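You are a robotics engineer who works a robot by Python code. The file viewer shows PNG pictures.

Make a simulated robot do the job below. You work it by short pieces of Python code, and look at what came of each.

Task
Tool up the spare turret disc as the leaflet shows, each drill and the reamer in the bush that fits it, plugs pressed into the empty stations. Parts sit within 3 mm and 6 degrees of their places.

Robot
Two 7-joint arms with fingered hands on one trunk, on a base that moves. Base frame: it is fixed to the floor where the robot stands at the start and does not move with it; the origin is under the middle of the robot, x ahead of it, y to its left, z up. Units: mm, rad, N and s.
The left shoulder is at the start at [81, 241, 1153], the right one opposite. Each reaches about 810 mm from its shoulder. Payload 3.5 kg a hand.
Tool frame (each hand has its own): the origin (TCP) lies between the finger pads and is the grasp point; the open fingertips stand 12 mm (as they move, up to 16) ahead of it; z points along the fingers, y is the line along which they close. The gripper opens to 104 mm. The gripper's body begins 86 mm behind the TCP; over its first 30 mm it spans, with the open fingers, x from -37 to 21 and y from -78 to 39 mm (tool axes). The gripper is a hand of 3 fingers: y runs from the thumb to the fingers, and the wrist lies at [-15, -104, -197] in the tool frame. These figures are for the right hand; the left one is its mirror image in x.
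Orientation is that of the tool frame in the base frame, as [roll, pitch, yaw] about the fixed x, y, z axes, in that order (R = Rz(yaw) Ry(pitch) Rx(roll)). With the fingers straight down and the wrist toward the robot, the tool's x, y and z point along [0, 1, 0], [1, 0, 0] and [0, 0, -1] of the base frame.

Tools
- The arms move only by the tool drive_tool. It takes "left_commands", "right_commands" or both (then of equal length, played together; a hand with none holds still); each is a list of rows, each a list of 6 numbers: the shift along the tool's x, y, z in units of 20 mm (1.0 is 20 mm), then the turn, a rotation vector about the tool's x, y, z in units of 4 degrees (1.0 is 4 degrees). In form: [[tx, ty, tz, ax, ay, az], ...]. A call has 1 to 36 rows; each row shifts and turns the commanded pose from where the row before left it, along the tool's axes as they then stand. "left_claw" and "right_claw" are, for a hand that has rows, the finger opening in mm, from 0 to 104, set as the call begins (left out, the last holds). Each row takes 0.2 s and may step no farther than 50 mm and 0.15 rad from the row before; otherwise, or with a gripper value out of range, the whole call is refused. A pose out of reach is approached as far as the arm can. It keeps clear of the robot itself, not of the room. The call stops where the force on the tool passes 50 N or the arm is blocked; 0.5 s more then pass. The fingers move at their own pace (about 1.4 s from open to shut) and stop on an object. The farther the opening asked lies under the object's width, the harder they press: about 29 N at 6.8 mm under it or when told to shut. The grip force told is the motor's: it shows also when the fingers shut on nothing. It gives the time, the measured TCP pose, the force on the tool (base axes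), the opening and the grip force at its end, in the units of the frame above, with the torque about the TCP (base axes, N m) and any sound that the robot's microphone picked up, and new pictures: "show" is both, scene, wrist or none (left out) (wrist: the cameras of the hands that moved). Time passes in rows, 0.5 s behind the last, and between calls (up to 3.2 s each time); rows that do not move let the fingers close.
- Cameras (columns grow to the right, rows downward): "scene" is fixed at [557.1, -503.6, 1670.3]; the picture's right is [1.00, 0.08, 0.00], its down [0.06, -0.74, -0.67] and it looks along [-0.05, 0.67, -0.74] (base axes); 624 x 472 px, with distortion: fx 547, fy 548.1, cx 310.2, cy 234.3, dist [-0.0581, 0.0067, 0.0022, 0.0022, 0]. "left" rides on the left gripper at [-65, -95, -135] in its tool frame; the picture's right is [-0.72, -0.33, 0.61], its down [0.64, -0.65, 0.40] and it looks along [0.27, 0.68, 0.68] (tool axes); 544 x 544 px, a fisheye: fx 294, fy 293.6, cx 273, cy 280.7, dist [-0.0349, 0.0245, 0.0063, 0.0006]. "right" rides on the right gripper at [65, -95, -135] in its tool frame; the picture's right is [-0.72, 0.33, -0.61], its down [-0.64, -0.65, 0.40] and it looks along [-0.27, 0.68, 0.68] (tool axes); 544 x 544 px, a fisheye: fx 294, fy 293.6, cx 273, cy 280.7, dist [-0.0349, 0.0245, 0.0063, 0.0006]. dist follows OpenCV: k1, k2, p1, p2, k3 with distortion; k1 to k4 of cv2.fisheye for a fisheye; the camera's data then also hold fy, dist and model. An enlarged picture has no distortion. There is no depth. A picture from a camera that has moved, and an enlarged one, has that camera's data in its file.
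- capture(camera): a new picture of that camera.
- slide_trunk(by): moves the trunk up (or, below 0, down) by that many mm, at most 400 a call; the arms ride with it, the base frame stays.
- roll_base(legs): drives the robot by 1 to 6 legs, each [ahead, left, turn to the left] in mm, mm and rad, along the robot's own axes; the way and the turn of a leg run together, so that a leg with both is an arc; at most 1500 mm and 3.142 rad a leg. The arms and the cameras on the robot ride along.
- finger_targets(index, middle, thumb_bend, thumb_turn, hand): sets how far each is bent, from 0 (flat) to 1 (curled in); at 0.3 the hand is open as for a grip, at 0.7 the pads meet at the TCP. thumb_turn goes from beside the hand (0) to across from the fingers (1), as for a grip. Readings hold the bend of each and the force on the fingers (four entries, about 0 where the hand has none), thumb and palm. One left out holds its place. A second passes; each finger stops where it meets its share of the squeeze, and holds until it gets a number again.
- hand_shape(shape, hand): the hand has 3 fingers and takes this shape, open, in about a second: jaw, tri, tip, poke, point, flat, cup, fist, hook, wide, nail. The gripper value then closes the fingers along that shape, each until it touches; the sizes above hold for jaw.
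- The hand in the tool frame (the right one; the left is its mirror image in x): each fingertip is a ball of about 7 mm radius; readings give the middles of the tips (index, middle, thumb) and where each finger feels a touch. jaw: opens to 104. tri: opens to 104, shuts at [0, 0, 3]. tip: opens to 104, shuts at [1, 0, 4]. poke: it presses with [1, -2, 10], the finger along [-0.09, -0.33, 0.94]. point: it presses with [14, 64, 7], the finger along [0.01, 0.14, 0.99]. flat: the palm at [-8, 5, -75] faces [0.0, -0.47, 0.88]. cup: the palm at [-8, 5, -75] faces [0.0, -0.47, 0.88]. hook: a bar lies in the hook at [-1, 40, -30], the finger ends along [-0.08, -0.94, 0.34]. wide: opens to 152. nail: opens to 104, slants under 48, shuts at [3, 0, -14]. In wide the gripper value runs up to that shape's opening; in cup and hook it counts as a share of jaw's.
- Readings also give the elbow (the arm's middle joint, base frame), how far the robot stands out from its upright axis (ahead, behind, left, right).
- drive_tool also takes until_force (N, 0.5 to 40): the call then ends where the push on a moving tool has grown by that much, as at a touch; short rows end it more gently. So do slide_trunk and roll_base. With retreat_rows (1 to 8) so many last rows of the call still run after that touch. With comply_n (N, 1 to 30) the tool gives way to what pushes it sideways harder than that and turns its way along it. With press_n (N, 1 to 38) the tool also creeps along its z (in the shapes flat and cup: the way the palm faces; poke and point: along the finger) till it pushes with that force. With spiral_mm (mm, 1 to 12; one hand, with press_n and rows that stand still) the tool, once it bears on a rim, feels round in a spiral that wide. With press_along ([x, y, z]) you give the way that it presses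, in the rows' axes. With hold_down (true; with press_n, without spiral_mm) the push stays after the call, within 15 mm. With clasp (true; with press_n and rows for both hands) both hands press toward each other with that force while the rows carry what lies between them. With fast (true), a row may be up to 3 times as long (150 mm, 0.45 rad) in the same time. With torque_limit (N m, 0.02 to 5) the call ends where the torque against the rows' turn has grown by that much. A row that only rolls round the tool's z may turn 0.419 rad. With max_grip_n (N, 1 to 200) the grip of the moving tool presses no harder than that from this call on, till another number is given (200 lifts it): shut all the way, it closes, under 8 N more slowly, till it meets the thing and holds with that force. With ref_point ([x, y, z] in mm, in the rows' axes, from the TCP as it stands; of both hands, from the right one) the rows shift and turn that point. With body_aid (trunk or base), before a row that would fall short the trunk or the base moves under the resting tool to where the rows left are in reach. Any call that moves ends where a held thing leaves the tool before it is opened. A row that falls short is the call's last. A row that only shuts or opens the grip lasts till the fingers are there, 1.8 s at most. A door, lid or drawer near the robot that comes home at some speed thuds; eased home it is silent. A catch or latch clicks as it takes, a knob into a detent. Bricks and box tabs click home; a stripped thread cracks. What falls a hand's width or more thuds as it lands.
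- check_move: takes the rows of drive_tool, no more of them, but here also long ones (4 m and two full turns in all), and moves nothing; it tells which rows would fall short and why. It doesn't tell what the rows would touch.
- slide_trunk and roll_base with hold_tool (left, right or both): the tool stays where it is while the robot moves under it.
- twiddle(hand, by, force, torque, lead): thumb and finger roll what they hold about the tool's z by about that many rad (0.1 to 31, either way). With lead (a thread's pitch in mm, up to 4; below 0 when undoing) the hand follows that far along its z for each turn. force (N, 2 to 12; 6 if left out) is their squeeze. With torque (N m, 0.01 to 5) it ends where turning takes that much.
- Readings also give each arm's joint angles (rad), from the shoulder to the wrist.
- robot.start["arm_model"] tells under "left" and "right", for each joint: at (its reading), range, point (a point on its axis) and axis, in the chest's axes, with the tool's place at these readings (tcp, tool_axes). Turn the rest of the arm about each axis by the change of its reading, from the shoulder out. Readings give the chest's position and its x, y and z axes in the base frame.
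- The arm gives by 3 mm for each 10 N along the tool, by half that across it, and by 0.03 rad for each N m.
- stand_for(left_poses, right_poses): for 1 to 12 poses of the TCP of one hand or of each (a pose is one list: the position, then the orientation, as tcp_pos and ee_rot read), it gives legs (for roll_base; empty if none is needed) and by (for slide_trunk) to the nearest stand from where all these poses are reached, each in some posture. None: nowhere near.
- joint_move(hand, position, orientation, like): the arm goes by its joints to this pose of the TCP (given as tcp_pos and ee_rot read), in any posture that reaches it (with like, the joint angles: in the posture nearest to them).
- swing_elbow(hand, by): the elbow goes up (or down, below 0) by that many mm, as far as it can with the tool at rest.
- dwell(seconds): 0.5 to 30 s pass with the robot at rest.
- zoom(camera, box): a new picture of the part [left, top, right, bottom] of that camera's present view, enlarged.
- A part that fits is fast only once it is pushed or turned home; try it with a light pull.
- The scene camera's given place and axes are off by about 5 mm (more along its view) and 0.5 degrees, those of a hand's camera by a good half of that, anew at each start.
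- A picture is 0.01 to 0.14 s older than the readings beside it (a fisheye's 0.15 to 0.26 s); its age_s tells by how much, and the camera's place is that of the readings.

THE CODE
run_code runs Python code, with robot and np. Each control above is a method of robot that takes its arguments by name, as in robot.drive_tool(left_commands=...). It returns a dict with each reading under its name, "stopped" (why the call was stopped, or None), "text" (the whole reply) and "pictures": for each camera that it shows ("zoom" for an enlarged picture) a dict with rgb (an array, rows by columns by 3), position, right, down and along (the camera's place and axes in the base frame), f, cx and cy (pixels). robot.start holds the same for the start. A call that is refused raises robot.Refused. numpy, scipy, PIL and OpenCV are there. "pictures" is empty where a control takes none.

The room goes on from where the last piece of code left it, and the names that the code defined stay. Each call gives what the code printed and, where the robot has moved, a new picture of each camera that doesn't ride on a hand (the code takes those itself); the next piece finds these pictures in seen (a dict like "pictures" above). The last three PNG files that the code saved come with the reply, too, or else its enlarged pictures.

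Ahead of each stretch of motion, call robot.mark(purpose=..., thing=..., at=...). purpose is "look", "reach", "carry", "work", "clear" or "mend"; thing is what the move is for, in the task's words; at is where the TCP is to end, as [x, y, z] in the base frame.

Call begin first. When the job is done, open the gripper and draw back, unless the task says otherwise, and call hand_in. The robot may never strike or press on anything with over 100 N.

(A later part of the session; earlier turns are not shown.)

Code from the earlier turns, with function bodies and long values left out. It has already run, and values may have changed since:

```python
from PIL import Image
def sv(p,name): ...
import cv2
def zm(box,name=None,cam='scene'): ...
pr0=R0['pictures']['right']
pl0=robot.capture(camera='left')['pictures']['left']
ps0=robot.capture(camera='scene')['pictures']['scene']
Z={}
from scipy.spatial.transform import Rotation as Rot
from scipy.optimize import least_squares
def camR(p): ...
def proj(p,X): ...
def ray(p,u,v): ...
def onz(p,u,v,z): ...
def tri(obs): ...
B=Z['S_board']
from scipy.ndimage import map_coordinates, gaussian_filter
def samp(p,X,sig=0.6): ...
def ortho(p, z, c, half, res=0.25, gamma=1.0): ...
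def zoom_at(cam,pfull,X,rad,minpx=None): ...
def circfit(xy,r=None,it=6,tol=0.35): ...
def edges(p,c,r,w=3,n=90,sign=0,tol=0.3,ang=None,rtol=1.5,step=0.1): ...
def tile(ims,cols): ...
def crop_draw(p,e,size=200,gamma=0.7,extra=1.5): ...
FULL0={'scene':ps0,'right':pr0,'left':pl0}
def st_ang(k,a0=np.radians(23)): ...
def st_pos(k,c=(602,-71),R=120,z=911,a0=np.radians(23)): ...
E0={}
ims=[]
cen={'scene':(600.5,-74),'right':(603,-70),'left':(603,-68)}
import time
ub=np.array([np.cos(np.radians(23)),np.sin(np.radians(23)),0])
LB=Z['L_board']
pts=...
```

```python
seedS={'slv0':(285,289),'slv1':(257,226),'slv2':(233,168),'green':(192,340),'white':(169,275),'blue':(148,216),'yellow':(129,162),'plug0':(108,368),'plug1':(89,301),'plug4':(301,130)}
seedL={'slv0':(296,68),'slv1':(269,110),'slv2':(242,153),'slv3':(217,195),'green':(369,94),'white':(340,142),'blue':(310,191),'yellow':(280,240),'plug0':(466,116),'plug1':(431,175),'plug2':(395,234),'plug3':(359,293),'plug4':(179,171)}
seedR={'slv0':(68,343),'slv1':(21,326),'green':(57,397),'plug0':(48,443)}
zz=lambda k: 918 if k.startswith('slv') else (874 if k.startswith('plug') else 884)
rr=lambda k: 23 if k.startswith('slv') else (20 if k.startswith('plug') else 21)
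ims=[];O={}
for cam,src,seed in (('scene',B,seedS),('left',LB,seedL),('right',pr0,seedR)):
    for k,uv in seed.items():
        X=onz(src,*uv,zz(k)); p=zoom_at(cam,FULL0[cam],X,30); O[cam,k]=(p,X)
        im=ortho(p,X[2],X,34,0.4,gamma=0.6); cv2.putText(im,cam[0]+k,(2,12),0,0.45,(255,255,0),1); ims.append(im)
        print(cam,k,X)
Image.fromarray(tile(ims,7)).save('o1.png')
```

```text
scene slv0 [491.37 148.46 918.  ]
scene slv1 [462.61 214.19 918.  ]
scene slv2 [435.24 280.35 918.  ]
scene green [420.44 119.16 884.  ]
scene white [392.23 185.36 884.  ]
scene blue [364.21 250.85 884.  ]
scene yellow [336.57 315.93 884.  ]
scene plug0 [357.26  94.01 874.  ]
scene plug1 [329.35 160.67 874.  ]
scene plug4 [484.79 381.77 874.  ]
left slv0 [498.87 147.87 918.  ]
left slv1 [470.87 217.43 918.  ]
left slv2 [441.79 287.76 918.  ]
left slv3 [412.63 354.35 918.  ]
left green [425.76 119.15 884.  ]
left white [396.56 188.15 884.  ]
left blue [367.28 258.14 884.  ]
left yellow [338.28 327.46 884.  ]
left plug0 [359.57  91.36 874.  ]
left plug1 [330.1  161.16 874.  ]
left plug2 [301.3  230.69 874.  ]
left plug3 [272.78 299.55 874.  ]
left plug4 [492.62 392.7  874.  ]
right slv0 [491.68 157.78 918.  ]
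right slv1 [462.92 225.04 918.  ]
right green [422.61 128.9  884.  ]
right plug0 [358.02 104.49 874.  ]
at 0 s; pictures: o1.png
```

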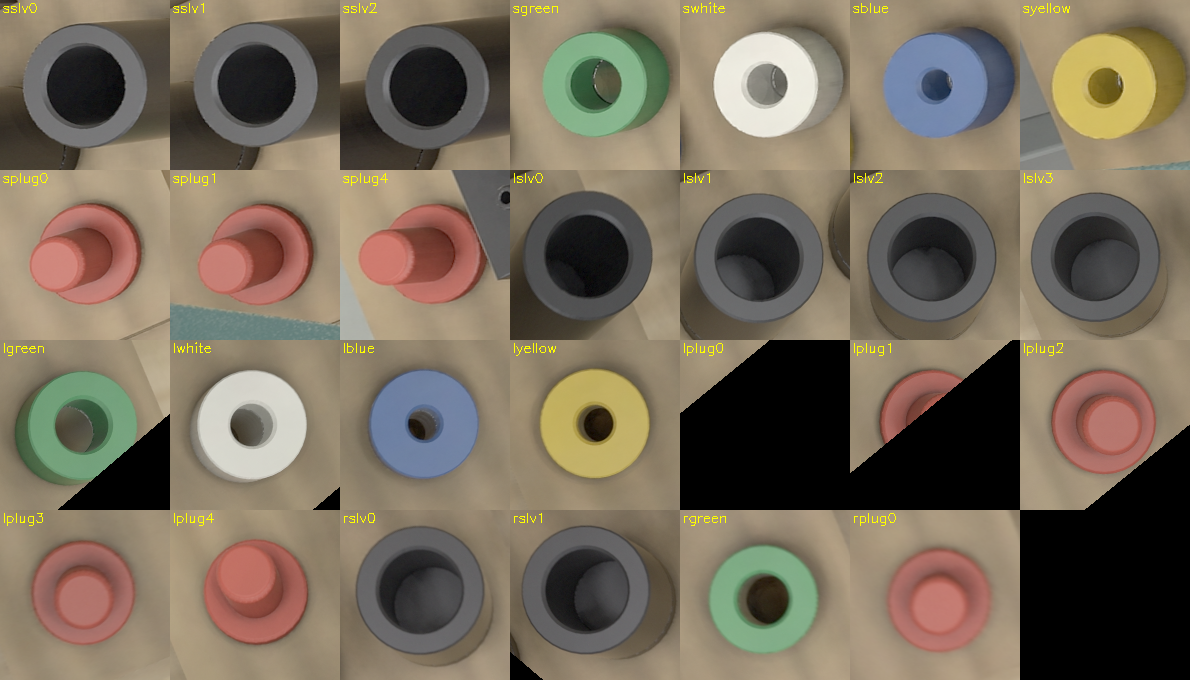

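```python
EB={};ims=[]
for (cam,k),(p,X) in O.items():
    if (cam,k) in (('left','plug0'),('left','plug1')): continue
    r={'s':25,'p':20.3}.get(k[0],21.3)
    e=edges(p,X,r,w=4.5,rtol=1.3,n=120,tol=0.25)
    e=edges(p,e['c'],e['r'],w=1.2,rtol=0.6,n=120,tol=0.2)
    EB[cam,k]=(p,e);print(cam,k,e['c'],round(e['r'],2),e['n'],round(e['rms'],2));ims.append(crop_draw(p,e,170,extra=1.25))
for cam in ('scene','right','left'):
    X=np.r_[cen[cam],911]; p=zoom_at(cam,FULL0[cam],X,70)
    e=edges(p,X,90.5,w=8,rtol=3,n=240,sign=1);e=edges(p,e['c'],e['r'],w=2,rtol=1,n=240,sign=1,tol=0.5)
    EB[cam,'ring']=(p,e);print(cam,'ring',e['c'],round(e['r'],2),e['n'],round(e['rms'],2));ims.append(crop_draw(p,e,170,extra=1.1))
Image.fromarray(tile(ims,7)).save('o1.png')
```

```text
scene slv0 [491.24 148.66 918.  ] 24.87 92 0.1
scene slv1 [463.05 214.18 918.  ] 24.9 84 0.08
scene slv2 [434.69 279.62 918.  ] 24.84 97 0.09
scene green [420.67 119.42 884.  ] 20.8 87 0.09
scene white [392.52 185.15 884.  ] 20.97 111 0.1
scene blue [364.21 250.89 884.  ] 20.88 96 0.09
scene yellow [336.08 316.38 884.  ] 20.89 99 0.11
scene plug0 [357.6   93.36 874.  ] 19.95 78 0.09
scene plug1 [329.37 159.37 874.  ] 19.93 79 0.09
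scene plug4 [485.29 379.65 874.  ] 19.81 72 0.09
left slv0 [498.81 151.06 918.  ] 25.93 109 0.06
left slv1 [469.78 220.18 918.  ] 25.97 96 0.06
left slv2 [440.96 289.24 918.  ] 25.91 80 0.04
left slv3 [411.94 358.32 918.  ] 25.89 102 0.02
left green [425.62 120.4  884.  ] 21.74 74 0.09
left white [396.81 189.57 884.  ] 21.85 120 0.04
left blue [367.67 258.55 884.  ] 21.54 87 0.09
left yellow [339.03 327.73 884.  ] 21.77 110 0.05
left plug2 [302.86 231.41 874.  ] 21.0 68 0.06
left plug3 [273.65 300.38 874.  ] 19.75 77 0.09
left plug4 [494.43 392.68 874.  ] 20.65 106 0.06
right slv0 [493.73 159.93 918.  ] 25.81 99 0.04
right slv1 [465.17 229.38 918.  ] 25.42 79 0.09
right green [420.88 129.72 884.  ] 21.45 97 0.09
right plug0 [356.23 102.97 874.  ] 21.01 77 0.09
scene ring [600.84 -73.94 911.  ] 89.94 193 0.24
right ring [603.23 -70.22 911.  ] 92.46 170 0.13
left ring [609.22 -79.04 911.  ] 93.05 212 0.22
at 0 s; pictures: o1.png
```

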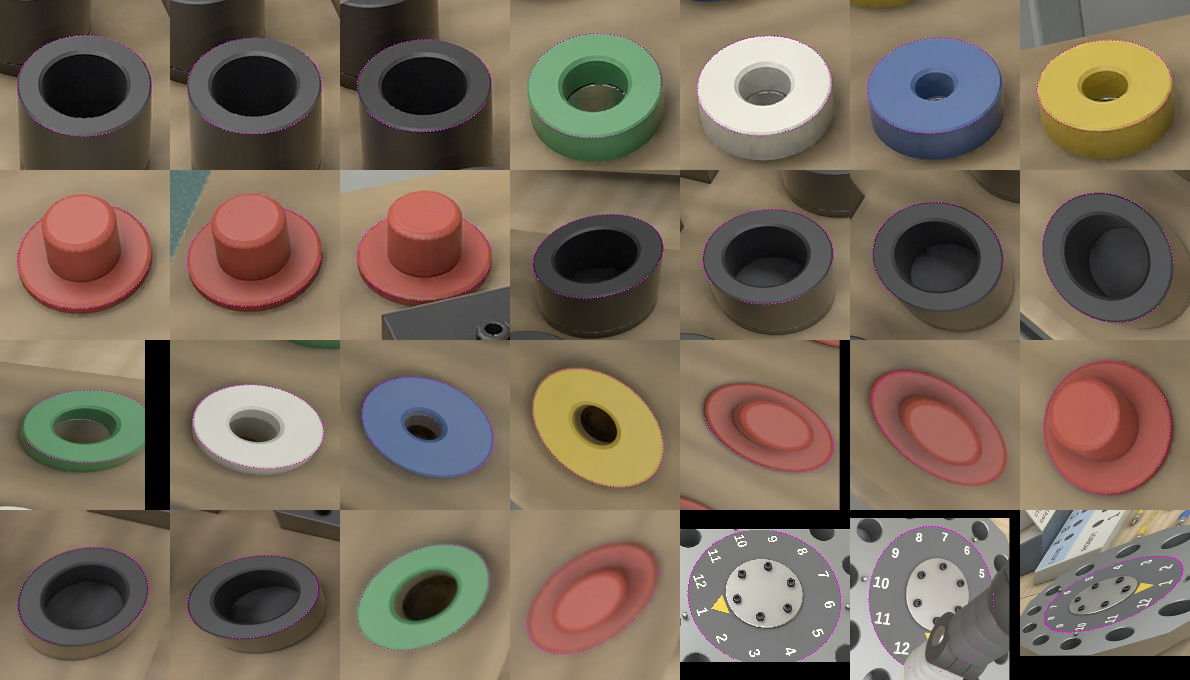

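```python
CORR={c:np.zeros(6) for c in ('scene','left','right')}
def cp(p,cam,corr=None):
    # corrected copy of a picture's camera data
    c=CORR[cam] if corr is None else corr
    R=camR(p); q=dict(p); q['position']=np.array(p['position'])+R.T@c[:3]
    R2=Rot.from_rotvec(c[3:6]).as_matrix().T@R
    q['right'],q['down'],q['along']=R2; return q
def camrays(p,uv):
    R=camR(p); return np.array([R@ray(p,u,v) for u,v in uv])
class Ob:
    def __init__(s,cam,p,uv,key,w=1.0,pid=None):
        s.cam=cam;s.R=camR(p);s.o=np.array(p['position'],float);s.d=camrays(p,uv);s.key=key;s.w=w;s.pid=pid
OBS=[]
for (cam,k),(p,e) in E0.items():
    if cam=='left' and k in (5,6): continue
    OBS.append(Ob(cam,p,e['uv'][::2],('hole',k),pid=cam+'0'))
for (cam,k),(p,e) in EB.items():
    OBS.append(Ob(cam,p,e['uv'][::3],('ring',0) if k=='ring' else ('part',k),pid=cam+'0',w=0.4 if k.startswith('plug') else 1))
P0={'disc':np.array([602,-72,918,np.radians(23),120.]),'hr':np.array([16.6,1.5,90.]),
    'zt':np.array([927.,893.,883.]),'rt':np.array([25.,21.,20.])}
for (cam,k),(p,e) in EB.items():
    if k!='ring': P0.setdefault(k,e['c'][:2].copy())
for c in CORR: P0['c_'+c]=np.zeros(6)
def typ(k): return 0 if k.startswith('slv') else (2 if k.startswith('plug') else 1)
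def obs_rays(o,P):
    c=P['c_'+o.cam]; R=Rot.from_rotvec(c[3:]).as_matrix().T@o.R; org=o.o+o.R.T@c[:3]
    D=o.d@R
    if o.pid is not None and 'n_'+o.pid in P:
        n=P['n_'+o.pid]; org=org+n[:3]; D=D@Rot.from_rotvec(n[3:]).as_matrix().T
    return org,D
def circ_res(org,D,c,r):
    t=(c[2]-org[2])/D[:,2]; Q=org[:2]+D[:,:2]*t[:,None]-c[:2]; n=np.linalg.norm(Q,axis=1)
    u=Q/n[:,None]; fs=1/np.sqrt(1+((u*D[:,:2]).sum(1)/D[:,2])**2)
    return (n-r)*fs
def res_ob(o,P):
    org,D=obs_rays(o,P); kind,k=o.key; d=P['disc']
    if kind=='hole':
        c=st_pos(k,d[:2],d[4],d[2],d[3]); r1=circ_res(org,D,c,P['hr'][0]); r2=circ_res(org,D,c-[0,0,P['hr'][1]],P['hr'][0]-P['hr'][1])
        return np.where(np.abs(r1)<np.abs(r2),r1,r2)
    if kind=='ring': return circ_res(org,D,d[:3],P['hr'][2])
    if kind=='part': t=typ(k); return circ_res(org,D,np.r_[P[k],P['zt'][t]],P['rt'][t])
    if kind=='pt':
        v=P[k]-org; return np.cross(D,v).ravel()
def solve(P0,OBS,priors,verbose=True):
    keys=list(P0);sz=[len(P0[k]) for k in keys];ix=np.cumsum([0]+sz)
    un=lambda x:{k:x[ix[i]:ix[i+1]] for i,k in enumerate(keys)}
    def f(x):
        P=un(x);r=[]
        for o in OBS:
            e=res_ob(o,P)/0.15; e=np.sign(e)*np.sqrt(2*(np.sqrt(1+e*e)-1)+1e-12); r.append(e*o.w*min(1,np.sqrt(6/len(e))))
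        r.append(priors(P));return np.concatenate(r)
    x0=np.concatenate([P0[k] for k in keys]).astype(float)
    s=least_squares(f,x0,x_scale='jac',max_nfev=60)
    C=np.linalg.pinv(s.jac.T@s.jac);return un(s.x),un(np.sqrt(np.diag(C))),s.cost
def pri0(P,fixR=False):
    r=[P['c_scene']/np.array([4,4,7,.007,.007,.007]),P['c_left']/np.array([2.2,2.2,3.5,.004,.004,.004]),P['c_right']/np.array([2.2,2.2,3.5,.004,.004,.004]),[(P['hr'][1]-1.5)/0.1]]
    if fixR: r.append([(P['disc'][4]-120)/0.02])
    for k in P:
        if k.startswith('n_'): r.append(P[k]/np.array([.3,.3,.3,.001,.001,.001]))
    return np.concatenate(r)
for fx in (False,True):
    P,SD,cost=solve(P0,OBS,lambda P:pri0(P,fx))
    print('cost',cost)
    for k in P: print(k,np.array2string(P[k],precision=4 if k[:2] in('c_','di') else 2),'+-',np.array2string(SD[k],precision=3))
print([ (o.cam[0],o.key[1],round(float(np.sqrt((res_ob(o,P)**2).mean())),2)) for o in OBS])
```

```text
cost 76.75410622765187
disc [600.6407 -65.3176 922.6929   0.3971 119.86  ] +- [2.303 2.166 3.191 0.002 0.806]
hr [16.47  1.42 89.74] +- [0.113 0.032 0.605]
zt [931.58 898.79 889.55] +- [3.144 3.326 3.397]
rt [24.88 20.87 19.89] +- [0.169 0.143 0.159]
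slv0 [493.24 157.2 ] +- [1.94  1.539]
slv1 [465.43 223.56] +- [1.906 1.608]
slv2 [437.62 289.77] +- [1.903 1.792]
green [423.08 127.79] +- [1.808 1.536]
white [395.39 194.13] +- [1.813 1.558]
blue [367.41 260.44] +- [1.85  1.705]
yellow [339.8  326.71] +- [1.915 1.948]
plug0 [360.53 101.64] +- [1.803 1.585]
plug1 [332.74 167.99] +- [1.851 1.593]
plug4 [489.01 389.24] +- [2.093 2.235]
slv3 [409.74 356.09] +- [1.928 2.063]
plug2 [304.98 234.45] +- [1.926 1.674]
plug3 [276.21 299.97] +- [2.03  1.916]
c_scene [-4.4588 -2.5949 -0.2247  0.0127  0.0071  0.0035] +- [2.365 2.412 5.101 0.001 0.002 0.002]
c_left [ 0.7346 -0.6531 -0.2283  0.0006 -0.0036  0.0001] +- [1.582 1.856 2.16  0.002 0.001 0.002]
c_right [-0.2044 -1.0001  2.5551  0.0018  0.0001 -0.0039] +- [1.64  1.5   2.033 0.002 0.001 0.002]
cost 76.76879231865652
disc [600.8905 -65.5725 922.24     0.3971 119.9999] +- [1.802 1.592 1.841 0.002 0.02 ]
hr [16.49  1.42 89.84] +- [0.025 0.031 0.052]
zt [931.13 898.31 889.06] +- [1.843 1.845 1.874]
rt [24.91 20.89 19.91] +- [0.028 0.028 0.086]
slv0 [493.36 157.21] +- [1.794 1.539]
slv1 [465.53 223.64] +- [1.823 1.535]
slv2 [437.69 289.93] +- [1.865 1.532]
green [423.12 127.76] +- [1.789 1.528]
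white [395.4  194.18] +- [1.811 1.53 ]
blue [367.39 260.57] +- [1.847 1.536]
yellow [339.75 326.92] +- [1.896 1.545]
plug0 [360.51 101.58] +- [1.796 1.552]
plug1 [332.68 168.02] +- [1.82  1.588]
plug4 [489.14 389.52] +- [1.959 1.569]
slv3 [409.78 356.33] +- [1.918 1.536]
plug2 [304.89 234.55] +- [1.855 1.574]
plug3 [276.09 300.15] +- [1.904 1.626]
c_scene [-4.338  -2.3033 -1.0569  0.0127  0.0071  0.0035] +- [2.263 1.729 1.739 0.001 0.002 0.002]
c_left [ 0.662  -0.4748 -0.1719  0.0006 -0.0036  0.0001] +- [1.526 1.546 2.136 0.002 0.001 0.002]
c_right [-0.1301 -1.0019  2.5788  0.0018  0.0001 -0.0039] +- [1.582 1.5   2.029 0.002 0.001 0.002]
[('s', 1, 0.05), ('s', 2, 0.04), ('s', 3, 0.05), ('s', 4, 0.1), ('s', 5, 0.09), ('s', 6, 0.11), ('s', 7, 0.08), ('s', 8, 0.06), ('s', 9, 0.06), ('s', 10, 0.06), ('s', 11, 0.06), ('s', 12, 0.05), ('r', 2, 0.1), ('r', 6, 0.09), ('r', 7, 0.12), ('r', 8, 0.1), ('r', 9, 0.06), ('r', 10, 0.05), ('r', 11, 0.09), ('r', 12, 0.1), ('l', 4, 0.16), ('l', 7, 0.1), ('l', 8, 0.09), ('l', 9, 0.09), ('l', 10, 0.1), ('l', 11, 0.05), ('l', 12, 0.08), ('s', 'slv0', 0.11), ('s', 'slv1', 0.12), ('s', 'slv2', 0.1), ('s', 'green', 0.16), ('s', 'white', 0.12), ('s', 'blue', 0.12), ('s', 'yellow', 0.1), ('s', 'plug0', 0.06), ('s', 'plug1', 0.04), ('s', 'plug4', 0.1), ('l', 'slv0', 0.05), ('l', 'slv1', 0.09), ('l', 'slv2', 0.05), ('l', 'slv3', 0.02), ('l', 'green', 0.07), ('l', 'white', 0.1), ('l', 'blue', 0.21), ('l', 'yellow', 0.06), ('l', 'plug2', 0.17), ('l', 'plug3', 0.8), ('l', 'plug4', 0.09), ('r', 'slv0', 0.05), ('r', 'slv1', 0.54), ('r', 'green', 0.2), ('r', 'plug0', 0.35), ('s', 0, 0.08), ('r', 0, 0.16), ('l', 0, 0.33)]
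at 0 s; pictures: none, as the robot has not moved
```

```python
for c in CORR: CORR[c]=P['c_'+c].copy()
PM=P
cs=lambda k:cp(Z[k],{'S':'scene','L':'left','R':'right'}[k[0]])
a0=P['disc'][3]; ub=np.array([np.cos(a0),np.sin(a0),0]); vb=np.array([-ub[1],ub[0],0]); OB=np.r_[P['plug0'],0]
def uvz(X): d=np.array(X)-OB; return np.array([d@ub,d@vb,X[2]])
def xyz(u,v,z): return OB+u*ub+v*vb+[0,0,z]
for k in P:
    if len(P[k])==2: print(k,uvz(np.r_[P[k],0]))
print('disc',uvz(P['disc'][:3]))
Sb,Sc,Lh,Lt,Rb,Sa=cs('S_b'),cs('S_c'),cs('L_h'),cs('L_t'),cs('R_b'),cs('S_a')
def T(name,*obs):
    X,r=tri(obs);print(name,X,uvz(X),r);return X
T('h0 hole',(Sb,331,302),(Lh,400,129),(Rb,386,437))
T('h1 hole',(Sb,271,180),(Lh,307,277),(Rb,252,403))
T('h2 hole',(Sb,215,66),(Lh,212,428),(Rb,81,360))
T('h0 c1',(Sb,329,345),(Lh,448,87),(Rb,411,452))
T('h0 c2',(Sb,294,270),(Lh,398,176),(Rb,346,437))
T('h0 c3',(Sb,426,239),(Lh,264,147),(Rb,381,371))
T('h0 c4',(Sb,459,313),(Lh,312,72),(Rb,443,387))
T('h0 bottom c1',(Sb,330,396),(Lh,458,132),(Rb,411,466))
T('h0 ins',(Sb,502,264),(Lh,238,105),(Rb,428,356))
T('h0 scr',(Sb,374,285),(Lh,356,118),(Rb,398,413))
T('cdrill top',(Sc,372,340),(Lt,399,41),(Rb,462,277))
T('reamer top',(Sc,324,199),(Lt,276,131),(Rb,355,201))
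T('gold top',(Sc,268,133),(Lt,197,280),(Rb,215,148))
T('black top',(Sc,222,29),(Lt,80,403),(Rb,12,42))
T('board corner',(Sc,450,446),(Lt,423,42),(Rb,507,301))
T('stand corner top',(Sc,365,166),(Lt,169,260),(Rb,297,142))
T('leaflet corner',(Sc,372,159),(Lt,163,247))
Sd=cs('S_d');Se=cs('S_e');Rd=cs('R_disc');Sdd=cs('S_disc')
T('pin10',(Sdd,262,82),(Rd,203,178))
T('pin6',(Se,325,196),(Rd,379,116))
T('hub screw',(Sdd,274,167),(Rd,287,217))
s0,l0,r0=cp(ps0,'scene'),cp(pl0,'left'),cp(pr0,'right')
T('leaf TL',(s0,498,36),(l0,138,148),(r0,146,4))
T('leaf BR',(s0,517,327),(l0,395,88),(r0,259,257))
T('leaf TR',(l0,278,4),(r0,345,131))
T('stand br',(s0,504,362),(l0,413,120),(r0,236,278))
```

```text
slv0 [144.03  -0.08   0.  ]
slv1 [144.06  71.95   0.  ]
slv2 [144.02 143.85   0.  ]
green [67.87 -0.07  0.  ]
white [67.99 71.9   0.  ]
blue [ 67.84 143.96   0.  ]
yellow [ 68.   215.83   0.  ]
plug0 [0. 0. 0.]
plug1 [ 0.04 72.03  0.  ]
plug4 [229.98 215.79   0.  ]
slv3 [143.95 215.88   0.  ]
plug2 [  0.14 144.13   0.  ]
plug3 [ -1.06 215.76   0.  ]
disc [ 157.04 -247.11  922.24]
h0 hole [552.19 182.02 917.64] [207.88   0.05 917.64] [0.24, 0.22, 0.45]
h1 hole [524.72 248.01 917.79] [208.06  71.53 917.79] [0.12, 0.12, 0.24]
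h2 hole [496.78 314.72 918.18] [208.1  143.86 918.18] [0.15, 0.15, 0.28]
h0 c1 [552.69 161.01 918.2 ] [200.21 -19.51 918.2 ] [1.43, 1.28, 2.12]
h0 c2 [536.8  197.64 918.01] [199.73  20.4  918.01] [0.28, 1.01, 0.8]
h0 c3 [588.43 218.78 918.14] [255.51  19.94 918.14] [0.76, 0.34, 0.9]
h0 c4 [603.85 181.86 917.78] [255.45 -20.08 917.78] [1.6, 0.53, 1.83]
h0 bottom c1 [553.89 160.03 886.62] [200.94 -20.88 886.62] [0.21, 0.58, 0.54]
h0 ins [619.68 209.4  915.25] [280.7   -0.8  915.25] [0.68, 0.33, 0.74]
h0 scr [568.53 188.73 921.05] [225.54  -0.08 921.05] [0.7, 0.72, 0.37]
cdrill top [677.32 234.09 942.48] [343.41  -0.32 942.48] [0.31, 0.42, 0.71]
reamer top [649.27 300.98 978.18] [343.41  72.21 978.18] [0.94, 0.92, 0.03]
gold top [621.37 366.5  969.71] [343.02 143.42 969.71] [0.69, 0.46, 1.08]
black top [591.55 432.12 990.19] [340.89 215.48 990.19] [2.17, 1.48, 3.32]
board corner [725.11 213.85 886.08] [379.66 -37.47 886.08] [0.26, 0.37, 0.37]
stand corner top [680.82 379.09 937.3 ] [402.72 132.04 937.3 ] [1.27, 2.22, 2.98]
leaflet corner [682.16 377.32 943.68] [403.26 129.9  943.68] [1.17, 1.17]
pin10 [562.87  25.85 926.84] [ 157.33 -148.09  926.84] [0.23, 0.23]
pin6 [698.26 -77.57 927.1 ] [ 242.2  -295.83  927.1 ] [0.22, 0.22]
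hub screw [573.63 -44.39 927.93] [ 140.09 -217.03  927.93] [0.29, 0.29]
leaf TL [ 820.86  434.14 1204.4 ] [ 553.14  128.65 1204.4 ] [0.34, 0.31, 0.48]
leaf BR [844.91  -6.95 940.32] [ 404.74 -287.41  940.32] [2.84, 3.47, 2.72]
leaf TR [ 969.05   50.79 1206.12] [ 541.55 -282.18 1206.12] [2.52, 2.52]
stand br [847.91 -13.61 841.63] [ 404.93 -294.72  841.63] [4.18, 4.91, 2.14]
at 0 s; pictures: none, as the robot has not moved
```

```python
AM=robot.start['arm_model']
def rotm(a,t):
    a=np.asarray(a,float);a=a/np.linalg.norm(a);K=np.array([[0,-a[2],a[1]],[a[2],0,-a[0]],[-a[1],a[0],0]]);return np.eye(3)+np.sin(t)*K+(1-np.cos(t))*K@K
def fk(hand,q,full=False):
    m=AM[hand];R=np.eye(3);t=np.zeros(3);pts=[];axs=[]
    for i in range(7):
        p=np.array(m['point'][i]);a=np.array(m['axis'][i]);pts.append(R@p+t);axs.append(R@a)
        Ri=rotm(a,q[i]-m['at'][i]);t=t+R@(p-Ri@p);R=R@Ri
    X=R@np.array(m['tcp'])+t;RT=R@np.array(m['tool_axes']).T
    return (X,RT,np.array(pts),np.array(axs)) if full else (X,RT)
def Rpsi(psi):
    c,s=np.cos(np.radians(psi)),np.sin(np.radians(psi));return np.array([[-s,c,0],[c,s,0],[0,0,-1.]]).T
def chest_of(r): return np.array(r['chest position']),np.array(r['chest axes']).T
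def ik(hand,X,R,chest,q0,marg=0.0,it=80):
    cpos,cR=chest;Xc=cR.T@(X-cpos);Rc=cR.T@R;lim=np.array(AM[hand]['range']);lo=lim[:,0]+marg;hi=lim[:,1]-marg;q=np.clip(np.array(q0,float),lo,hi)
    for _ in range(it):
        x,r,pts,axs=fk(hand,q,True);e=np.r_[(Xc-x)/300,Rot.from_matrix(Rc@r.T).as_rotvec()]
        if np.linalg.norm(e)<1e-3:break
        J=np.r_[np.cross(axs,x-pts).T/300,axs.T];free=np.ones(7,bool)
        for _2 in range(3):
            Jf=J*free;dq=Jf.T@np.linalg.solve(Jf@Jf.T+2e-3*np.eye(6),e)
            bad=((q+dq>hi)&(q>=hi-1e-6))|((q+dq<lo)&(q<=lo+1e-6))
            if not (bad&free).any():break
            free&=~bad
        dq*=min(1,0.4/max(np.abs(dq).max(),1e-9));q=np.clip(q+dq,lo,hi)
    return q,np.linalg.norm(e)
ch0=chest_of(robot.start)
x,r,pts,axs=fk('left',robot.start['left_joint angles'],True);print(ch0[1]@x+ch0[0],(pts@ch0[1].T+ch0[0]))
ST={k:st_pos(k,P['disc'][:2],120,P['disc'][2],a0) for k in range(1,13)}
for k in ST: print(k,ST[k],np.degrees(st_ang(k,a0)).round(1))
def pose(X,psi): return list(map(float,X))+[np.pi,0,float(np.radians(psi)+np.pi/2)]
A0=np.degrees(a0)
L=[pose(xyz(0,216,897),A0),pose(xyz(0,0,897),A0),pose(xyz(343,216,1020),0),pose(xyz(343,0,930),0),pose(ST[4]+[0,0,11],-37),pose(ST[5]+[0,0,170],-37),pose(ST[3]+[0,0,170],-37),pose(ST[2]+[0,0,11],-37),pose(ST[1]+[0,0,20],-67),pose(xyz(230,72,905),A0+90),pose(ST[6]+[0,0,20],-97),pose(xyz(230,0,905),A0-90)]
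print(robot.stand_for(left_poses=L)['text'])
for l in L: print(np.round(l,1),robot.stand_for(left_poses=[l])['text'])
```

```text
[ 429.81  370.92 1122.65] [[  82.01  173.3  1153.58]
 [  82.01  240.3  1153.58]
 [ 115.15  320.97 1129.47]
 [ 210.96  508.19 1095.23]
 [ 260.31  483.44 1170.87]
 [ 325.3   386.25 1319.77]
 [ 358.43  386.19 1275.9 ]]
1 [ 490.23 -111.98  922.24] -157.2
2 [ 528.26 -161.09  922.24] -127.2
3 [ 585.75 -184.61  922.24] -97.2
4 [ 647.3  -176.24  922.24] -67.2
5 [ 696.41 -138.21  922.24] -37.2
6 [719.93 -80.71 922.24] -7.2
7 [711.55 -19.17 922.24] 22.8
8 [673.52  29.95 922.24] 52.8
9 [616.03  53.47 922.24] 82.8
10 [554.48  45.09 922.24] 112.8
11 [505.37   7.06 922.24] 142.8
12 [481.85 -50.43 922.24] 172.8
legs: [[225.0, -150.0, 0.0], [0.0, 0.0, -0.262]]
by: 200.0
[277.  300.8 897.    3.1   0.    2. ] legs: []
by: 200.0
[360.5 101.6 897.    3.1   0.    2. ] legs: []
by: 0.0
[ 593.3  433.4 1020.     3.1    0.     1.6] legs: []
by: 0.0
[676.8 234.2 930.    3.1   0.    1.6] legs: []
by: -100.0
[ 647.3 -176.2  933.2    3.1    0.     0.9] legs: [[150.0, -75.0, 0.0]]
by: 0.0
[ 696.4 -138.2 1092.2    3.1    0.     0.9] legs: [[225.0, -75.0, 0.0]]
by: 0.0
[ 585.7 -184.6 1092.2    3.1    0.     0.9] legs: [[150.0, -75.0, 0.0]]
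by: 0.0
[ 528.3 -161.1  933.2    3.1    0.     0.9] legs: [[75.0, 0.0, 0.0]]
by: 0.0
[ 490.2 -112.   942.2    3.1    0.     0.4] legs: []
by: 0.0
[544.8 256.9 905.    3.1   0.    3.5] legs: []
by: -100.0
[719.9 -80.7 942.2   3.1   0.   -0.1] legs: [[225.0, -75.0, 0.0]]
by: 0.0
[572.6 190.5 905.    3.1   0.    0.4] legs: []
by: 0.0
at 0 s; pictures: scene
```

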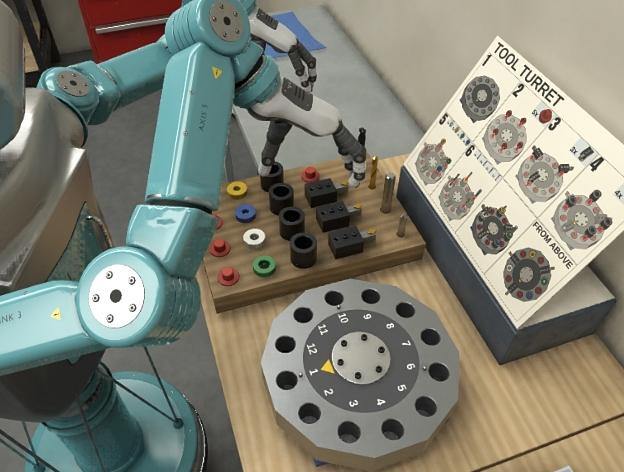

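```python
def grid(im,c,half,res,step=100):
    hx,hy=(half,half) if np.isscalar(half) else half; im=im.copy()
    for x in range(-1000,1500,step):
        r=int((c[0]+hx-x)/res)
        if 0<=r<im.shape[0]: cv2.line(im,(0,r),(im.shape[1],r),(255,255,0),1);cv2.putText(im,str(x),(2,r-2),0,0.35,(255,255,255),1)
    for y in range(-1000,1500,step):
        q=int((c[1]+hy-y)/res)
        if 0<=q<im.shape[1]: cv2.line(im,(q,0),(q,im.shape[0]),(255,255,0),1);cv2.putText(im,str(y),(q+2,10),0,0.35,(255,255,255),1)
    return im
c=(400,0);h=(550,600)
Image.fromarray(tile([grid(ortho(q,841,c,h,2),c,h,2) for q in (s0,r0)],2)).save('o1.png')
zm([0,200,312,472],'z1.png')
zm([0,0,312,236],'z2.png')
```

```text
at 0 s; pictures: o1.png, z1.png, z2.png
```

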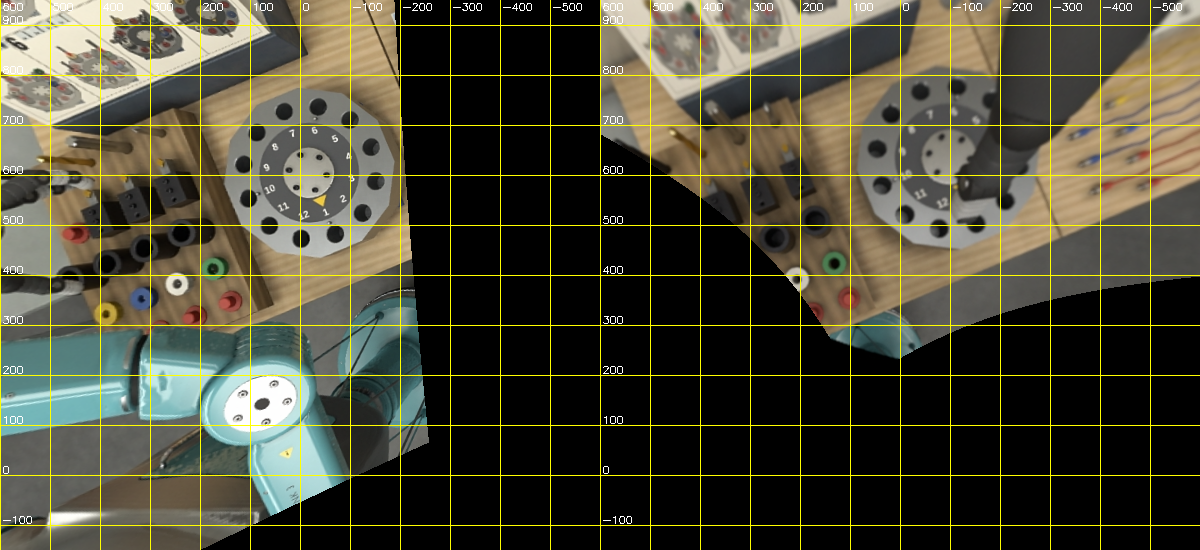

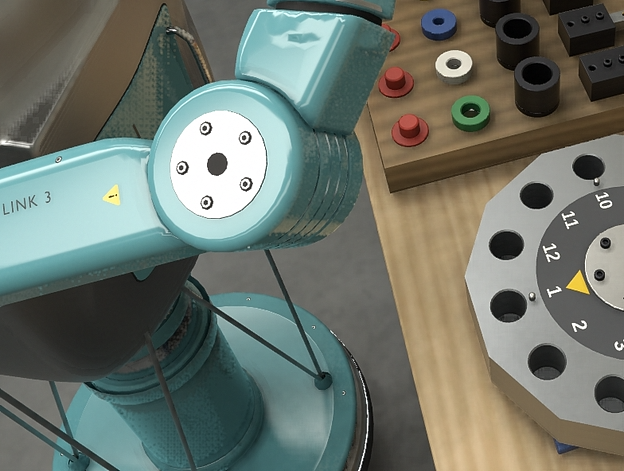

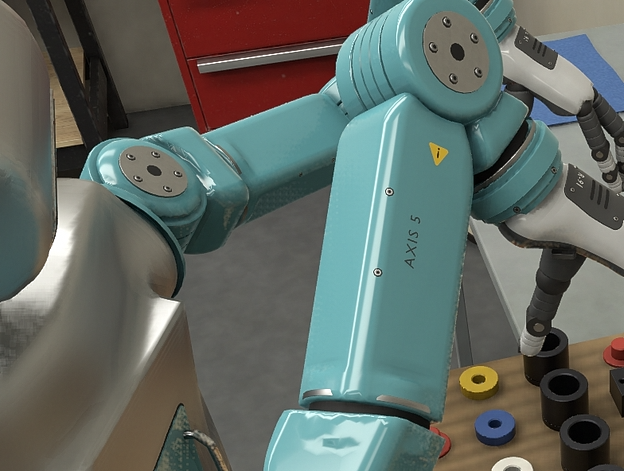

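```python
def chest_at(x,y,h,dz=0,pitch=0.172,fw=62):
    Rz=rotm([0,0,1],np.radians(h));return Rz@np.array([fw,0,1157+dz])+[x,y,0],Rz@rotm([0,1,0],pitch)
# closed-form-ish sampling: many seeds
QL0=np.array(robot.start['left_joint angles']);QR0=np.array(robot.start['right_joint angles'])
rng=np.random.default_rng(1)
SEEDS=[QL0,np.array([0.8,0.6,-0.5,1.2,1.0,-1.0,0.5]),np.array([1.5,0.8,-1.2,1.2,0.5,-1.2,0.]),np.array([0.5,0.9,-1.0,1.5,0.5,-1.0,-1.])]
def feas(hand,X,psi,chest,marg=0.08):
    for s in SEEDS:
        q,e=ik(hand,np.array(X,float),Rpsi(psi),chest,s,marg,it=40)
        if e<3e-3: return q
    return None
def wrist_d(X,psi,chest,hand='left'):
    sh=chest[0]+chest[1]@np.array([20,240.5 if hand=='left' else -240.5,0]);w=np.array(X)+Rpsi(psi)@np.array([15 if hand=='left' else -15,-104,-197]);return np.linalg.norm(w-sh)
t0=time.time()
tests={'plug3':xyz(0,216,897),'plug3hi':xyz(0,216,960),'plug0':xyz(0,0,897),'yel_hi':xyz(68,216,1020),'black':xyz(343,216,930),'blackhi':xyz(343,216,1070),'cd':xyz(343,0,925),'h0':xyz(230,0,905),'h1':xyz(230,72,905),'h2':xyz(230,144,905),'h0hi':xyz(230,0,990),
's1':ST[1]+[0,0,20],'s1hi':ST[1]+[0,0,70],'s3hi':ST[3]+[0,0,150],'s4':ST[4]+[0,0,10],'s5hi':ST[5]+[0,0,150],'s6':ST[6]+[0,0,20],'s11hi':ST[11]+[0,0,150]}
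psis=list(range(-127,144,15))
def table(chest,hand='left'):
    print('         '+' '.join('%4d'%p for p in psis))
    for k,X in tests.items():
        print('%8s '%k+' '.join('   #' if feas(hand,X,p,chest) is not None else '   .' for p in psis))
for stand in [(150,-110,-10,0),(170,-160,0,0)]:
    print(stand,uvz([stand[0],stand[1],0]));table(chest_at(*stand))
print(time.time()-t0)
```

```text
(150, -110, -10, 0) [-275.95 -113.71    0.  ]
         -127 -112  -97  -82  -67  -52  -37  -22   -7    8   23   38   53   68   83   98  113  128  143
   plug3    #    #    #    #    #    #    #    #    .    .    .    .    .    .    .    .    .    .    .
 plug3hi    .    .    .    .    #    #    #    #    .    .    .    .    .    .    .    .    .    .    .
   plug0    .    .    .    .    .    .    .    .    .    .    .    .    .    .    .    .    .    .    .
  yel_hi    #    #    #    #    #    #    #    #    .    .    .    .    .    .    .    .    .    .    .
   black    #    #    #    #    #    #    #    #    #    #    #    #    #    #    #    #    #    #    #
 blackhi    .    .    #    #    #    #    #    #    #    #    #    #    #    #    #    #    #    #    #
      cd    #    #    #    #    #    #    #    #    #    #    #    #    #    #    #    #    #    #    #
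      h0    #    #    #    #    #    #    #    .    .    .    .    .    .    .    #    .    .    #    #
      h1    #    #    #    #    #    #    #    #    .    .    .    .    .    .    .    #    .    .    #
      h2    #    #    #    #    #    #    #    #    #    #    .    .    .    .    .    #    #    .    .
    h0hi    #    #    #    #    #    #    #    .    .    .    .    .    .    .    #    #    .    .    #
      s1    #    #    #    .    .    .    .    .    .    .    #    #    #    .    #    #    #    #    #
    s1hi    #    #    #    .    .    .    .    .    .    .    #    #    #    #    #    #    #    #    #
    s3hi    #    #    #    #    #    #    #    #    #    #    #    #    #    #    #    #    .    .    .
      s4    #    #    #    #    #    #    #    #    #    #    #    #    #    #    #    #    .    .    .
    s5hi    #    #    #    #    #    #    #    #    #    #    #    #    #    #    #    .    .    .    .
      s6    #    #    #    #    #    #    #    #    #    #    #    #    #    #    #    #    #    .    .
   s11hi    #    #    #    #    .    .    .    .    .    .    .    .    #    #    #    #    #    #    #
(170, -160, 0, 0) [-276.84 -167.55    0.  ]
         -127 -112  -97  -82  -67  -52  -37  -22   -7    8   23   38   53   68   83   98  113  128  143
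   plug3    #    #    #    #    #    #    #    #    #    .    .    .    .    .    .    .    .    .    .
 plug3hi    #    #    #    .    #    #    #    #    #    .    .    .    .    .    .    .    .    .    .
   plug0    .    .    .    .    .    .    .    .    .    .    .    .    .    .    .    .    .    .    .
  yel_hi    #    #    #    #    #    #    #    #    #    #    .    .    .    .    .    .    .    .    .
   black    .    .    .    #    #    #    #    #    #    #    #    #    #    #    #    #    #    #    #
 blackhi    .    .    .    .    #    #    #    #    #    #    #    #    #    #    #    #    #    .    .
      cd    #    #    #    #    #    #    #    #    #    #    #    #    #    #    #    #    #    #    #
      h0    #    #    #    #    #    #    #    #    #    .    .    .    .    #    #    #    .    .    #
      h1    #    #    #    #    #    #    #    #    #    #    .    .    .    #    #    #    #    .    .
      h2    #    #    #    #    #    #    #    #    #    #    #    #    #    #    #    #    #    #    #
    h0hi    #    #    #    #    #    #    #    #    #    .    .    .    .    #    #    #    .    .    .
      s1    #    #    #    .    .    .    .    .    .    .    #    #    #    .    .    #    #    #    #
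    s1hi    #    #    #    #    .    .    .    .    .    .    #    #    #    #    #    #    #    #    #
    s3hi    #    #    #    #    #    #    #    #    #    #    #    #    #    #    #    #    .    .    .
      s4    #    #    #    #    #    #    #    #    #    #    #    #    #    #    #    #    .    .    .
    s5hi    #    #    #    #    #    #    #    #    #    #    #    #    #    #    #    .    .    .    .
      s6    #    #    #    #    #    #    #    #    #    #    #    #    #    #    #    #    #    .    .
   s11hi    #    #    #    #    #    .    .    .    .    .    .    .    #    #    #    #    #    #    #
66.75268459320068
at 0 s; pictures: none, as the robot has not moved
```

```python
def rotv(a,t):
    # a (3,) or (n,3), t (n,)
    a=np.broadcast_to(a,(len(t),3));return Rot.from_rotvec(a/np.linalg.norm(a,axis=1)[:,None]*t[:,None]).as_matrix()
def sub1(a,u,v):
    up=u-(u@a)[...,None]*a if u.ndim>1 else u-(u@a)*a; vp=v-(v@a)[...,None]*a if v.ndim>1 else v-(v@a)*a
    return np.arctan2(np.cross(up,vp)@a,(up*vp).sum(-1))
def decomp(Rm,a1,a2,a3):
    v=Rm@a3;d=a1@a2;al=(d*(a2@a3)-v@a1)/(d*d-1);be=(d*(v@a1)-a2@a3)/(d*d-1);c=np.cross(a1,a2)
    g2=(1-al**2-be**2-2*al*be*d)/(c@c);out=[]
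    for s in (1,-1):
        z=al[:,None]*a1+be[:,None]*a2+(s*np.sqrt(np.maximum(g2,0)))[:,None]*c
        t2=sub1(a2,a3,z);t1=sub1(a1,z,v);R3=np.swapaxes(rotv(a1,t1)@rotv(a2,t2),1,2)@Rm
        p=np.cross(a3,[0.3,0.5,0.8]);t3=sub1(a3,p,R3@p);out.append(np.c_[t1,t2,t3])
    return out
class Arm:
    def __init__(s,h):
        m=AM[h];s.h=h;s.a=np.array(m['axis']);s.a/=np.linalg.norm(s.a,axis=1)[:,None];s.p=np.array(m['point']);s.q0=np.array(m['at']);s.lim=np.array(m['range'])
        s.S=s.p[1];s.W=s.p[5];s.RT=np.array(m['tool_axes']).T;s.wt=s.RT.T@(s.W-np.array(m['tcp']))
        s.q4=np.linspace(s.lim[3,0]+0.25,s.lim[3,1],400);s.Wq=s.p[3]+rotv(s.a[3],s.q4-s.q0[3])@(s.W-s.p[3]);s.dq=np.linalg.norm(s.Wq-s.S,axis=1)
    def sols(s,X,R,chest,n=72):
        cpos,cR=chest;Xc=cR.T@(X-cpos);Rc=cR.T@R;W=Xc+Rc@s.wt;d=np.linalg.norm(W-s.S)
        if d>s.dq.max() or d<s.dq.min():return None
        q4=np.interp(-d,-s.dq,s.q4);R4=rotm(s.a[3],q4-s.q0[3]);w0=s.p[3]+R4@(s.W-s.p[3])-s.S;w0/=np.linalg.norm(w0);w1=(W-s.S)/d
        ax=np.cross(w0,w1);R0=rotm(ax,np.arccos(np.clip(w0@w1,-1,1)));Ru=rotv(w1,np.linspace(-np.pi,np.pi,n,endpoint=False))@R0
        Rw=np.swapaxes(Ru@R4,1,2)@(Rc@s.RT.T);El=(Ru@(s.p[3]-s.S)+s.S)@cR.T+cpos
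        Q=[];E=[]
        for A in decomp(Ru,*s.a[:3]):
            for Bq in decomp(Rw,*s.a[4:]):
                Q.append(np.c_[A+s.q0[:3],np.full(n,q4),Bq+s.q0[4:]]);E.append(El)
        Q=np.concatenate(Q);E=np.concatenate(E);mid=s.lim.mean(1);Q=(Q-mid+np.pi)%(2*np.pi)-np.pi+mid
        M=np.minimum(Q-s.lim[:,0],s.lim[:,1]-Q);return Q,M,E
    def margin(s,X,R,chest,natural=True):
        o=s.sols(np.array(X,float),R,chest)
        if o is None:return -1,None,None
        Q,M,E=o;m=M.min(1);m=np.minimum(m,Q[:,3]-0.45)
        if natural: m=np.where((Q[:,5]<0)&(E[:,2]>1040),m,-1)
        i=m.argmax();return m[i],Q[i],E[i]
AL=Arm('left');AR=Arm('right');print(AL.wt,AL.dq[[0,-1]],AL.dq.max())
print(AL.margin(robot.start['left_tcp_pos'],Rpsi(0),ch0))
def table(chest,A=AL):
    print('         '+' '.join('%4d'%p for p in psis))
    for k,X in tests.items():
        print('%8s '%k+' '.join(('%4d'%(100*m) if m>0 else '   .') for m in [A.margin(X,Rpsi(p),chest)[0] for p in psis]))
t0=time.time()
for stand in [(150,-110,-10,150,0.1,40),(150,-110,-10,250,0.05,20),(170,-160,0,150,0.1,40)]:
    print(stand,uvz([stand[0],stand[1],0]));table(chest_at(*stand))
print(time.time()-t0)
```

```text
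[  15.05 -104.36 -197.21] [582.36 234.92] 582.3617544083718
(np.float64(0.36543011766177935), array([ 1.69,  1.45, -0.88,  2.15,  1.51, -1.62,  0.67]), array([ 142.07,  536.87, 1169.03]))
(150, -110, -10, 150, 0.1, 40) [-275.95 -113.71    0.  ]
         -127 -112  -97  -82  -67  -52  -37  -22   -7    8   23   38   53   68   83   98  113  128  143
   plug3   45   48   40   46   48   45   40   35   28   21   14    8    2    .    .    .    .    3    8
 plug3hi   31   34   36   36   34   30   26   20   13    5    .    .    .    .    .    .    .    .    .
   plug0   19   16   11    7    2    .    .    .    .    .    .    .    .    2    7   11   16   19   22
  yel_hi   41   43   43   41   37   27   24   16    7    .    .    .    .    .    .    .    .    .    .
   black    .    .    .   12   38   59   78   86   85   85   76   71   69   72   70   57   52   47   53
 blackhi    8   16   27   38   56   68   73   67   67   67   58   53   51   54   60   57   51   46   46
      cd   22   38   55   72   88  102   88   77   68   62   60   62   62   52   47   36   25   19   26
      h0   73   82   88   78   67   57   47   38   31   27   26   28   33   33   22    9    .    2   13
      h1   69   76   81   85   75   64   54   44   35   29   25   25   27   32   31   18    6    7   15
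      h2   64   69   73   66   67   68   66   56   46   38   32   28   28   31   37   31   18   21   24
    h0hi   63   72   72   62   51   40   30   20   13    8    7    9   14   22   18    4    .    3   18
      s1   62   51   41   31   24   19   17   18   23   30   22    8    .    0   12   26   36   41   46
    s1hi   54   43   32   22   14    9    7    8   13   20   20    8    .    .   14   27   37   41   48
    s3hi   77   85   75   63   54   47   44   45   50   48   40   32   25   18    9    2    0   11   13
      s4   44   66   78   84   87   86   81   76   66   55   45   36   28   20   10    .    .    .    .
    s5hi   40   63   83   94   92   81   75   72   69   63   53   46   37   29   20   10    .    .    .
      s6    .   33   58   78   94   99   91   86   84   72   60   55   48   41   33    .    .    .    .
   s11hi   38   29   19    8    .    .    .    .    .    .    .    .    0    0    9   23   31   38   42
(150, -110, -10, 250, 0.05, 20) [-275.95 -113.71    0.  ]
         -127 -112  -97  -82  -67  -52  -37  -22   -7    8   23   38   53   68   83   98  113  128  143
   plug3   41   37   39   40   43   43   39   40   41   40   35   36   30   29   29   32   37   37   43
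 plug3hi   49   46   27   30   33   40   41   43   37   30   12   18   14   11   10   11   13   18   23
   plug0   57   54   49   45   41   37   34   31   30   30   31   34   37   41   31   34   41   47   57
  yel_hi   61   61   52   45   39   37   42   34   25   17    9    3    .    .    .    1    7   14   22
   black    .    .    .    .    .    .   33   57   74   88   97  102  102   98   82   70   60   45   16
 blackhi    .    .    .   15   40   61   80   82   81   82   73   68   67   71   58   51   44   46   53
      cd    .    .    .   12   42   63   79   93  102   97   95   93   79   70   58   48   40   10    .
      h0   56   65   77   89  101   93   83   74   68   64   63   65   59   48   36   29   22   18   15
      h1   55   62   71   83   94   95   88   79   71   65   62   61   64   55   43   34   29   23   21
      h2   45   50   58   69   81   84   83   78   80   72   66   64   64   66   52   42   35   30   28
    h0hi   73   79   91   89   78   67   56   48   41   37   36   38   43   38   25   16    9    6    8
      s1   92   85   74   65   57   52   50   51   55   48   37   25   14    6    .    9   21   35   40
    s1hi   82   70   60   50   43   37   35   36   40   37   30   17    7    0    2   15   29   38   43
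    s3hi   68   77   84   82   72   65   62   63   59   49   39   31   25   19   13    3    .    .    .
      s4    .    .   33   56   71   73   70   65   58   49   39   26    8    .    .    .    .    .    .
    s5hi    .   29   56   76   89   91   89   84   76   66   55   45   36   25    .    .    .    .    .
      s6    .    .    .   24   49   66   76   82   80   72   63   50   26    .    .    .    .    .    .
   s11hi   57   48   38   27   18   10    3    0    0    3    9   17    8    .    6   19   30   40   44
(170, -160, 0, 150, 0.1, 40) [-276.84 -167.55    0.  ]
         -127 -112  -97  -82  -67  -52  -37  -22   -7    8   23   38   53   68   83   98  113  128  143
   plug3   53   56   49   38   34   37   40   44   37   29   21   14    8    4    2    3    6   11   18
 plug3hi   46   49   49   46   45   37   36   30   22   14    5    .    .    .    .    .    .    .    2
   plug0   29   25   21   16   11    6    1    .    .    .    .    .    .    0    4   10   15   20   24
  yel_hi   57   59   53   46   38   31   35   30   20   10    0    .    .    .    .    .    .    2   12
   black    .    .    .    .    .   15   46   68   86  100   95   89   87   89   76   63   56   51   44
 blackhi    .    .    .    .   21   48   70   88   88   86   77   71   69   72   66   51   41   40   44
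      cd    .    .   18   44   65   83   99   93   83   76   73   74   68   58   51   47   37   28   23
      h0   66   73   83   95   83   72   60   51   43   37   35   36   40   44   31   20    8    5    3
      h1   61   68   75   85   93   81   69   58   49   42   37   35   37   42   42   29   17   12   11
      h2   52   61   66   75   85   84   81   72   61   52   45   41   41   43   49   42   30   19   23
    h0hi   57   67   74   79   67   55   44   34   25   20   17   18   23   30   30   16    3    .    3
      s1   64   54   43   33   25   19   15   15   18   24   26   14    0    .    8   22   33   37   42
    s1hi   56   45   34   24   15    8    5    4    8   14   22   11    .    .   10   23   32   36   42
    s3hi   67   76   77   64   54   46   42   42   45   46   36   29   23   17    8    0    .    8   10
      s4   38   59   68   75   79   79   76   71   63   52   42   32   24   17    8    .    .    .    .
    s5hi   29   55   75   83   87   85   77   74   73   63   53   43   34   25   17    7    .    .    .
      s6    .   13   45   68   85   94   94   91   86   74   65   55   46   36   27    .    .    .    .
   s11hi   46   37   27   17    6    .    .    .    .    .    .    .    6    3    1   14   24   36   40
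6.641649484634399
at 0 s; pictures: none, as the robot has not moved
```

```python
def need():
    N=[]
    for v in (0,216): N+= [[(xyz(0,v,z),p) for z in (897,965)] for p in (-22,)]+[[(xyz(68,v,z),-22) for z in (897,1010)]]
    N+=[[(xyz(343,216,z),0) for z in (940,1080)],[(xyz(343,0,z),-10) for z in (925,1050)]]
    N+=[[(ST[3]+[0,0,z],-52) for z in (30,160)],[(ST[5]+[0,0,z],-37) for z in (30,160)],[(ST[4]+[0,0,z],-37) for z in (10,50)],[(ST[7]+[0,0,z],-22) for z in (10,50)],[(ST[11]+[0,0,z],-52) for z in (30,160)],[(ST[12]+[0,0,z],-37) for z in (10,50)]]
    N+=[[(ST[6]+[0,0,z],-97) for z in (20,70)],[(ST[10]+[0,0,z],23) for z in (20,70)],[(ST[1]+[0,0,z],-67) for z in (20,70)],[(xyz(230,144,z),113) for z in (905,990)],[(xyz(230,0,z),-67) for z in (905,990)]]
    return [a for n in N for a in n]
NEED=need()
def score(chest):
    ms=[AL.margin(X,Rpsi(p),chest)[0] for X,p in NEED];return min(ms),int(np.argmin(ms))
t0=time.time()
for hyp,(pitch,fw) in {'A':(0.172,62),'B':(0.0,0)}.items():
    out=[]
    for dz in (150,200,250):
        for u in (-330,-290):
            for v in (-100,-160,-220):
                for h in (-15,0,15):
                    b=xyz(u,v,0);s,i=score(chest_at(b[0],b[1],h,dz,pitch,fw));out.append((round(s,2),dz,u,v,h,i))
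    out.sort(reverse=True);print(hyp,out[:10])
print(time.time()-t0)
```

```text
A [(np.float64(0.03), 200, -330, -220, 0, 1), (np.float64(0.02), 250, -290, -220, 0, 21), (np.float64(0.02), 250, -330, -220, -15, 21), (np.float64(0.01), 250, -330, -160, -15, 21), (np.float64(-0.0), 250, -290, -160, 0, 24), (np.float64(-0.06), 250, -330, -100, -15, 24), (-1, 250, -290, -100, 15, 24), (-1, 250, -290, -100, 0, 3), (-1, 250, -290, -100, -15, 3), (-1, 250, -290, -160, 15, 24)]
B [(np.float64(0.07), 200, -330, -220, -15, 1), (np.float64(0.04), 250, -290, -220, -15, 21), (np.float64(-0.02), 250, -290, -160, -15, 24), (-1, 250, -290, -100, 15, 14), (-1, 250, -290, -100, 0, 24), (-1, 250, -290, -100, -15, 24), (-1, 250, -290, -160, 15, 8), (-1, 250, -290, -160, 0, 24), (-1, 250, -290, -220, 15, 8), (-1, 250, -290, -220, 0, 24)]
22.153494358062744
at 0 s; pictures: none, as the robot has not moved
```

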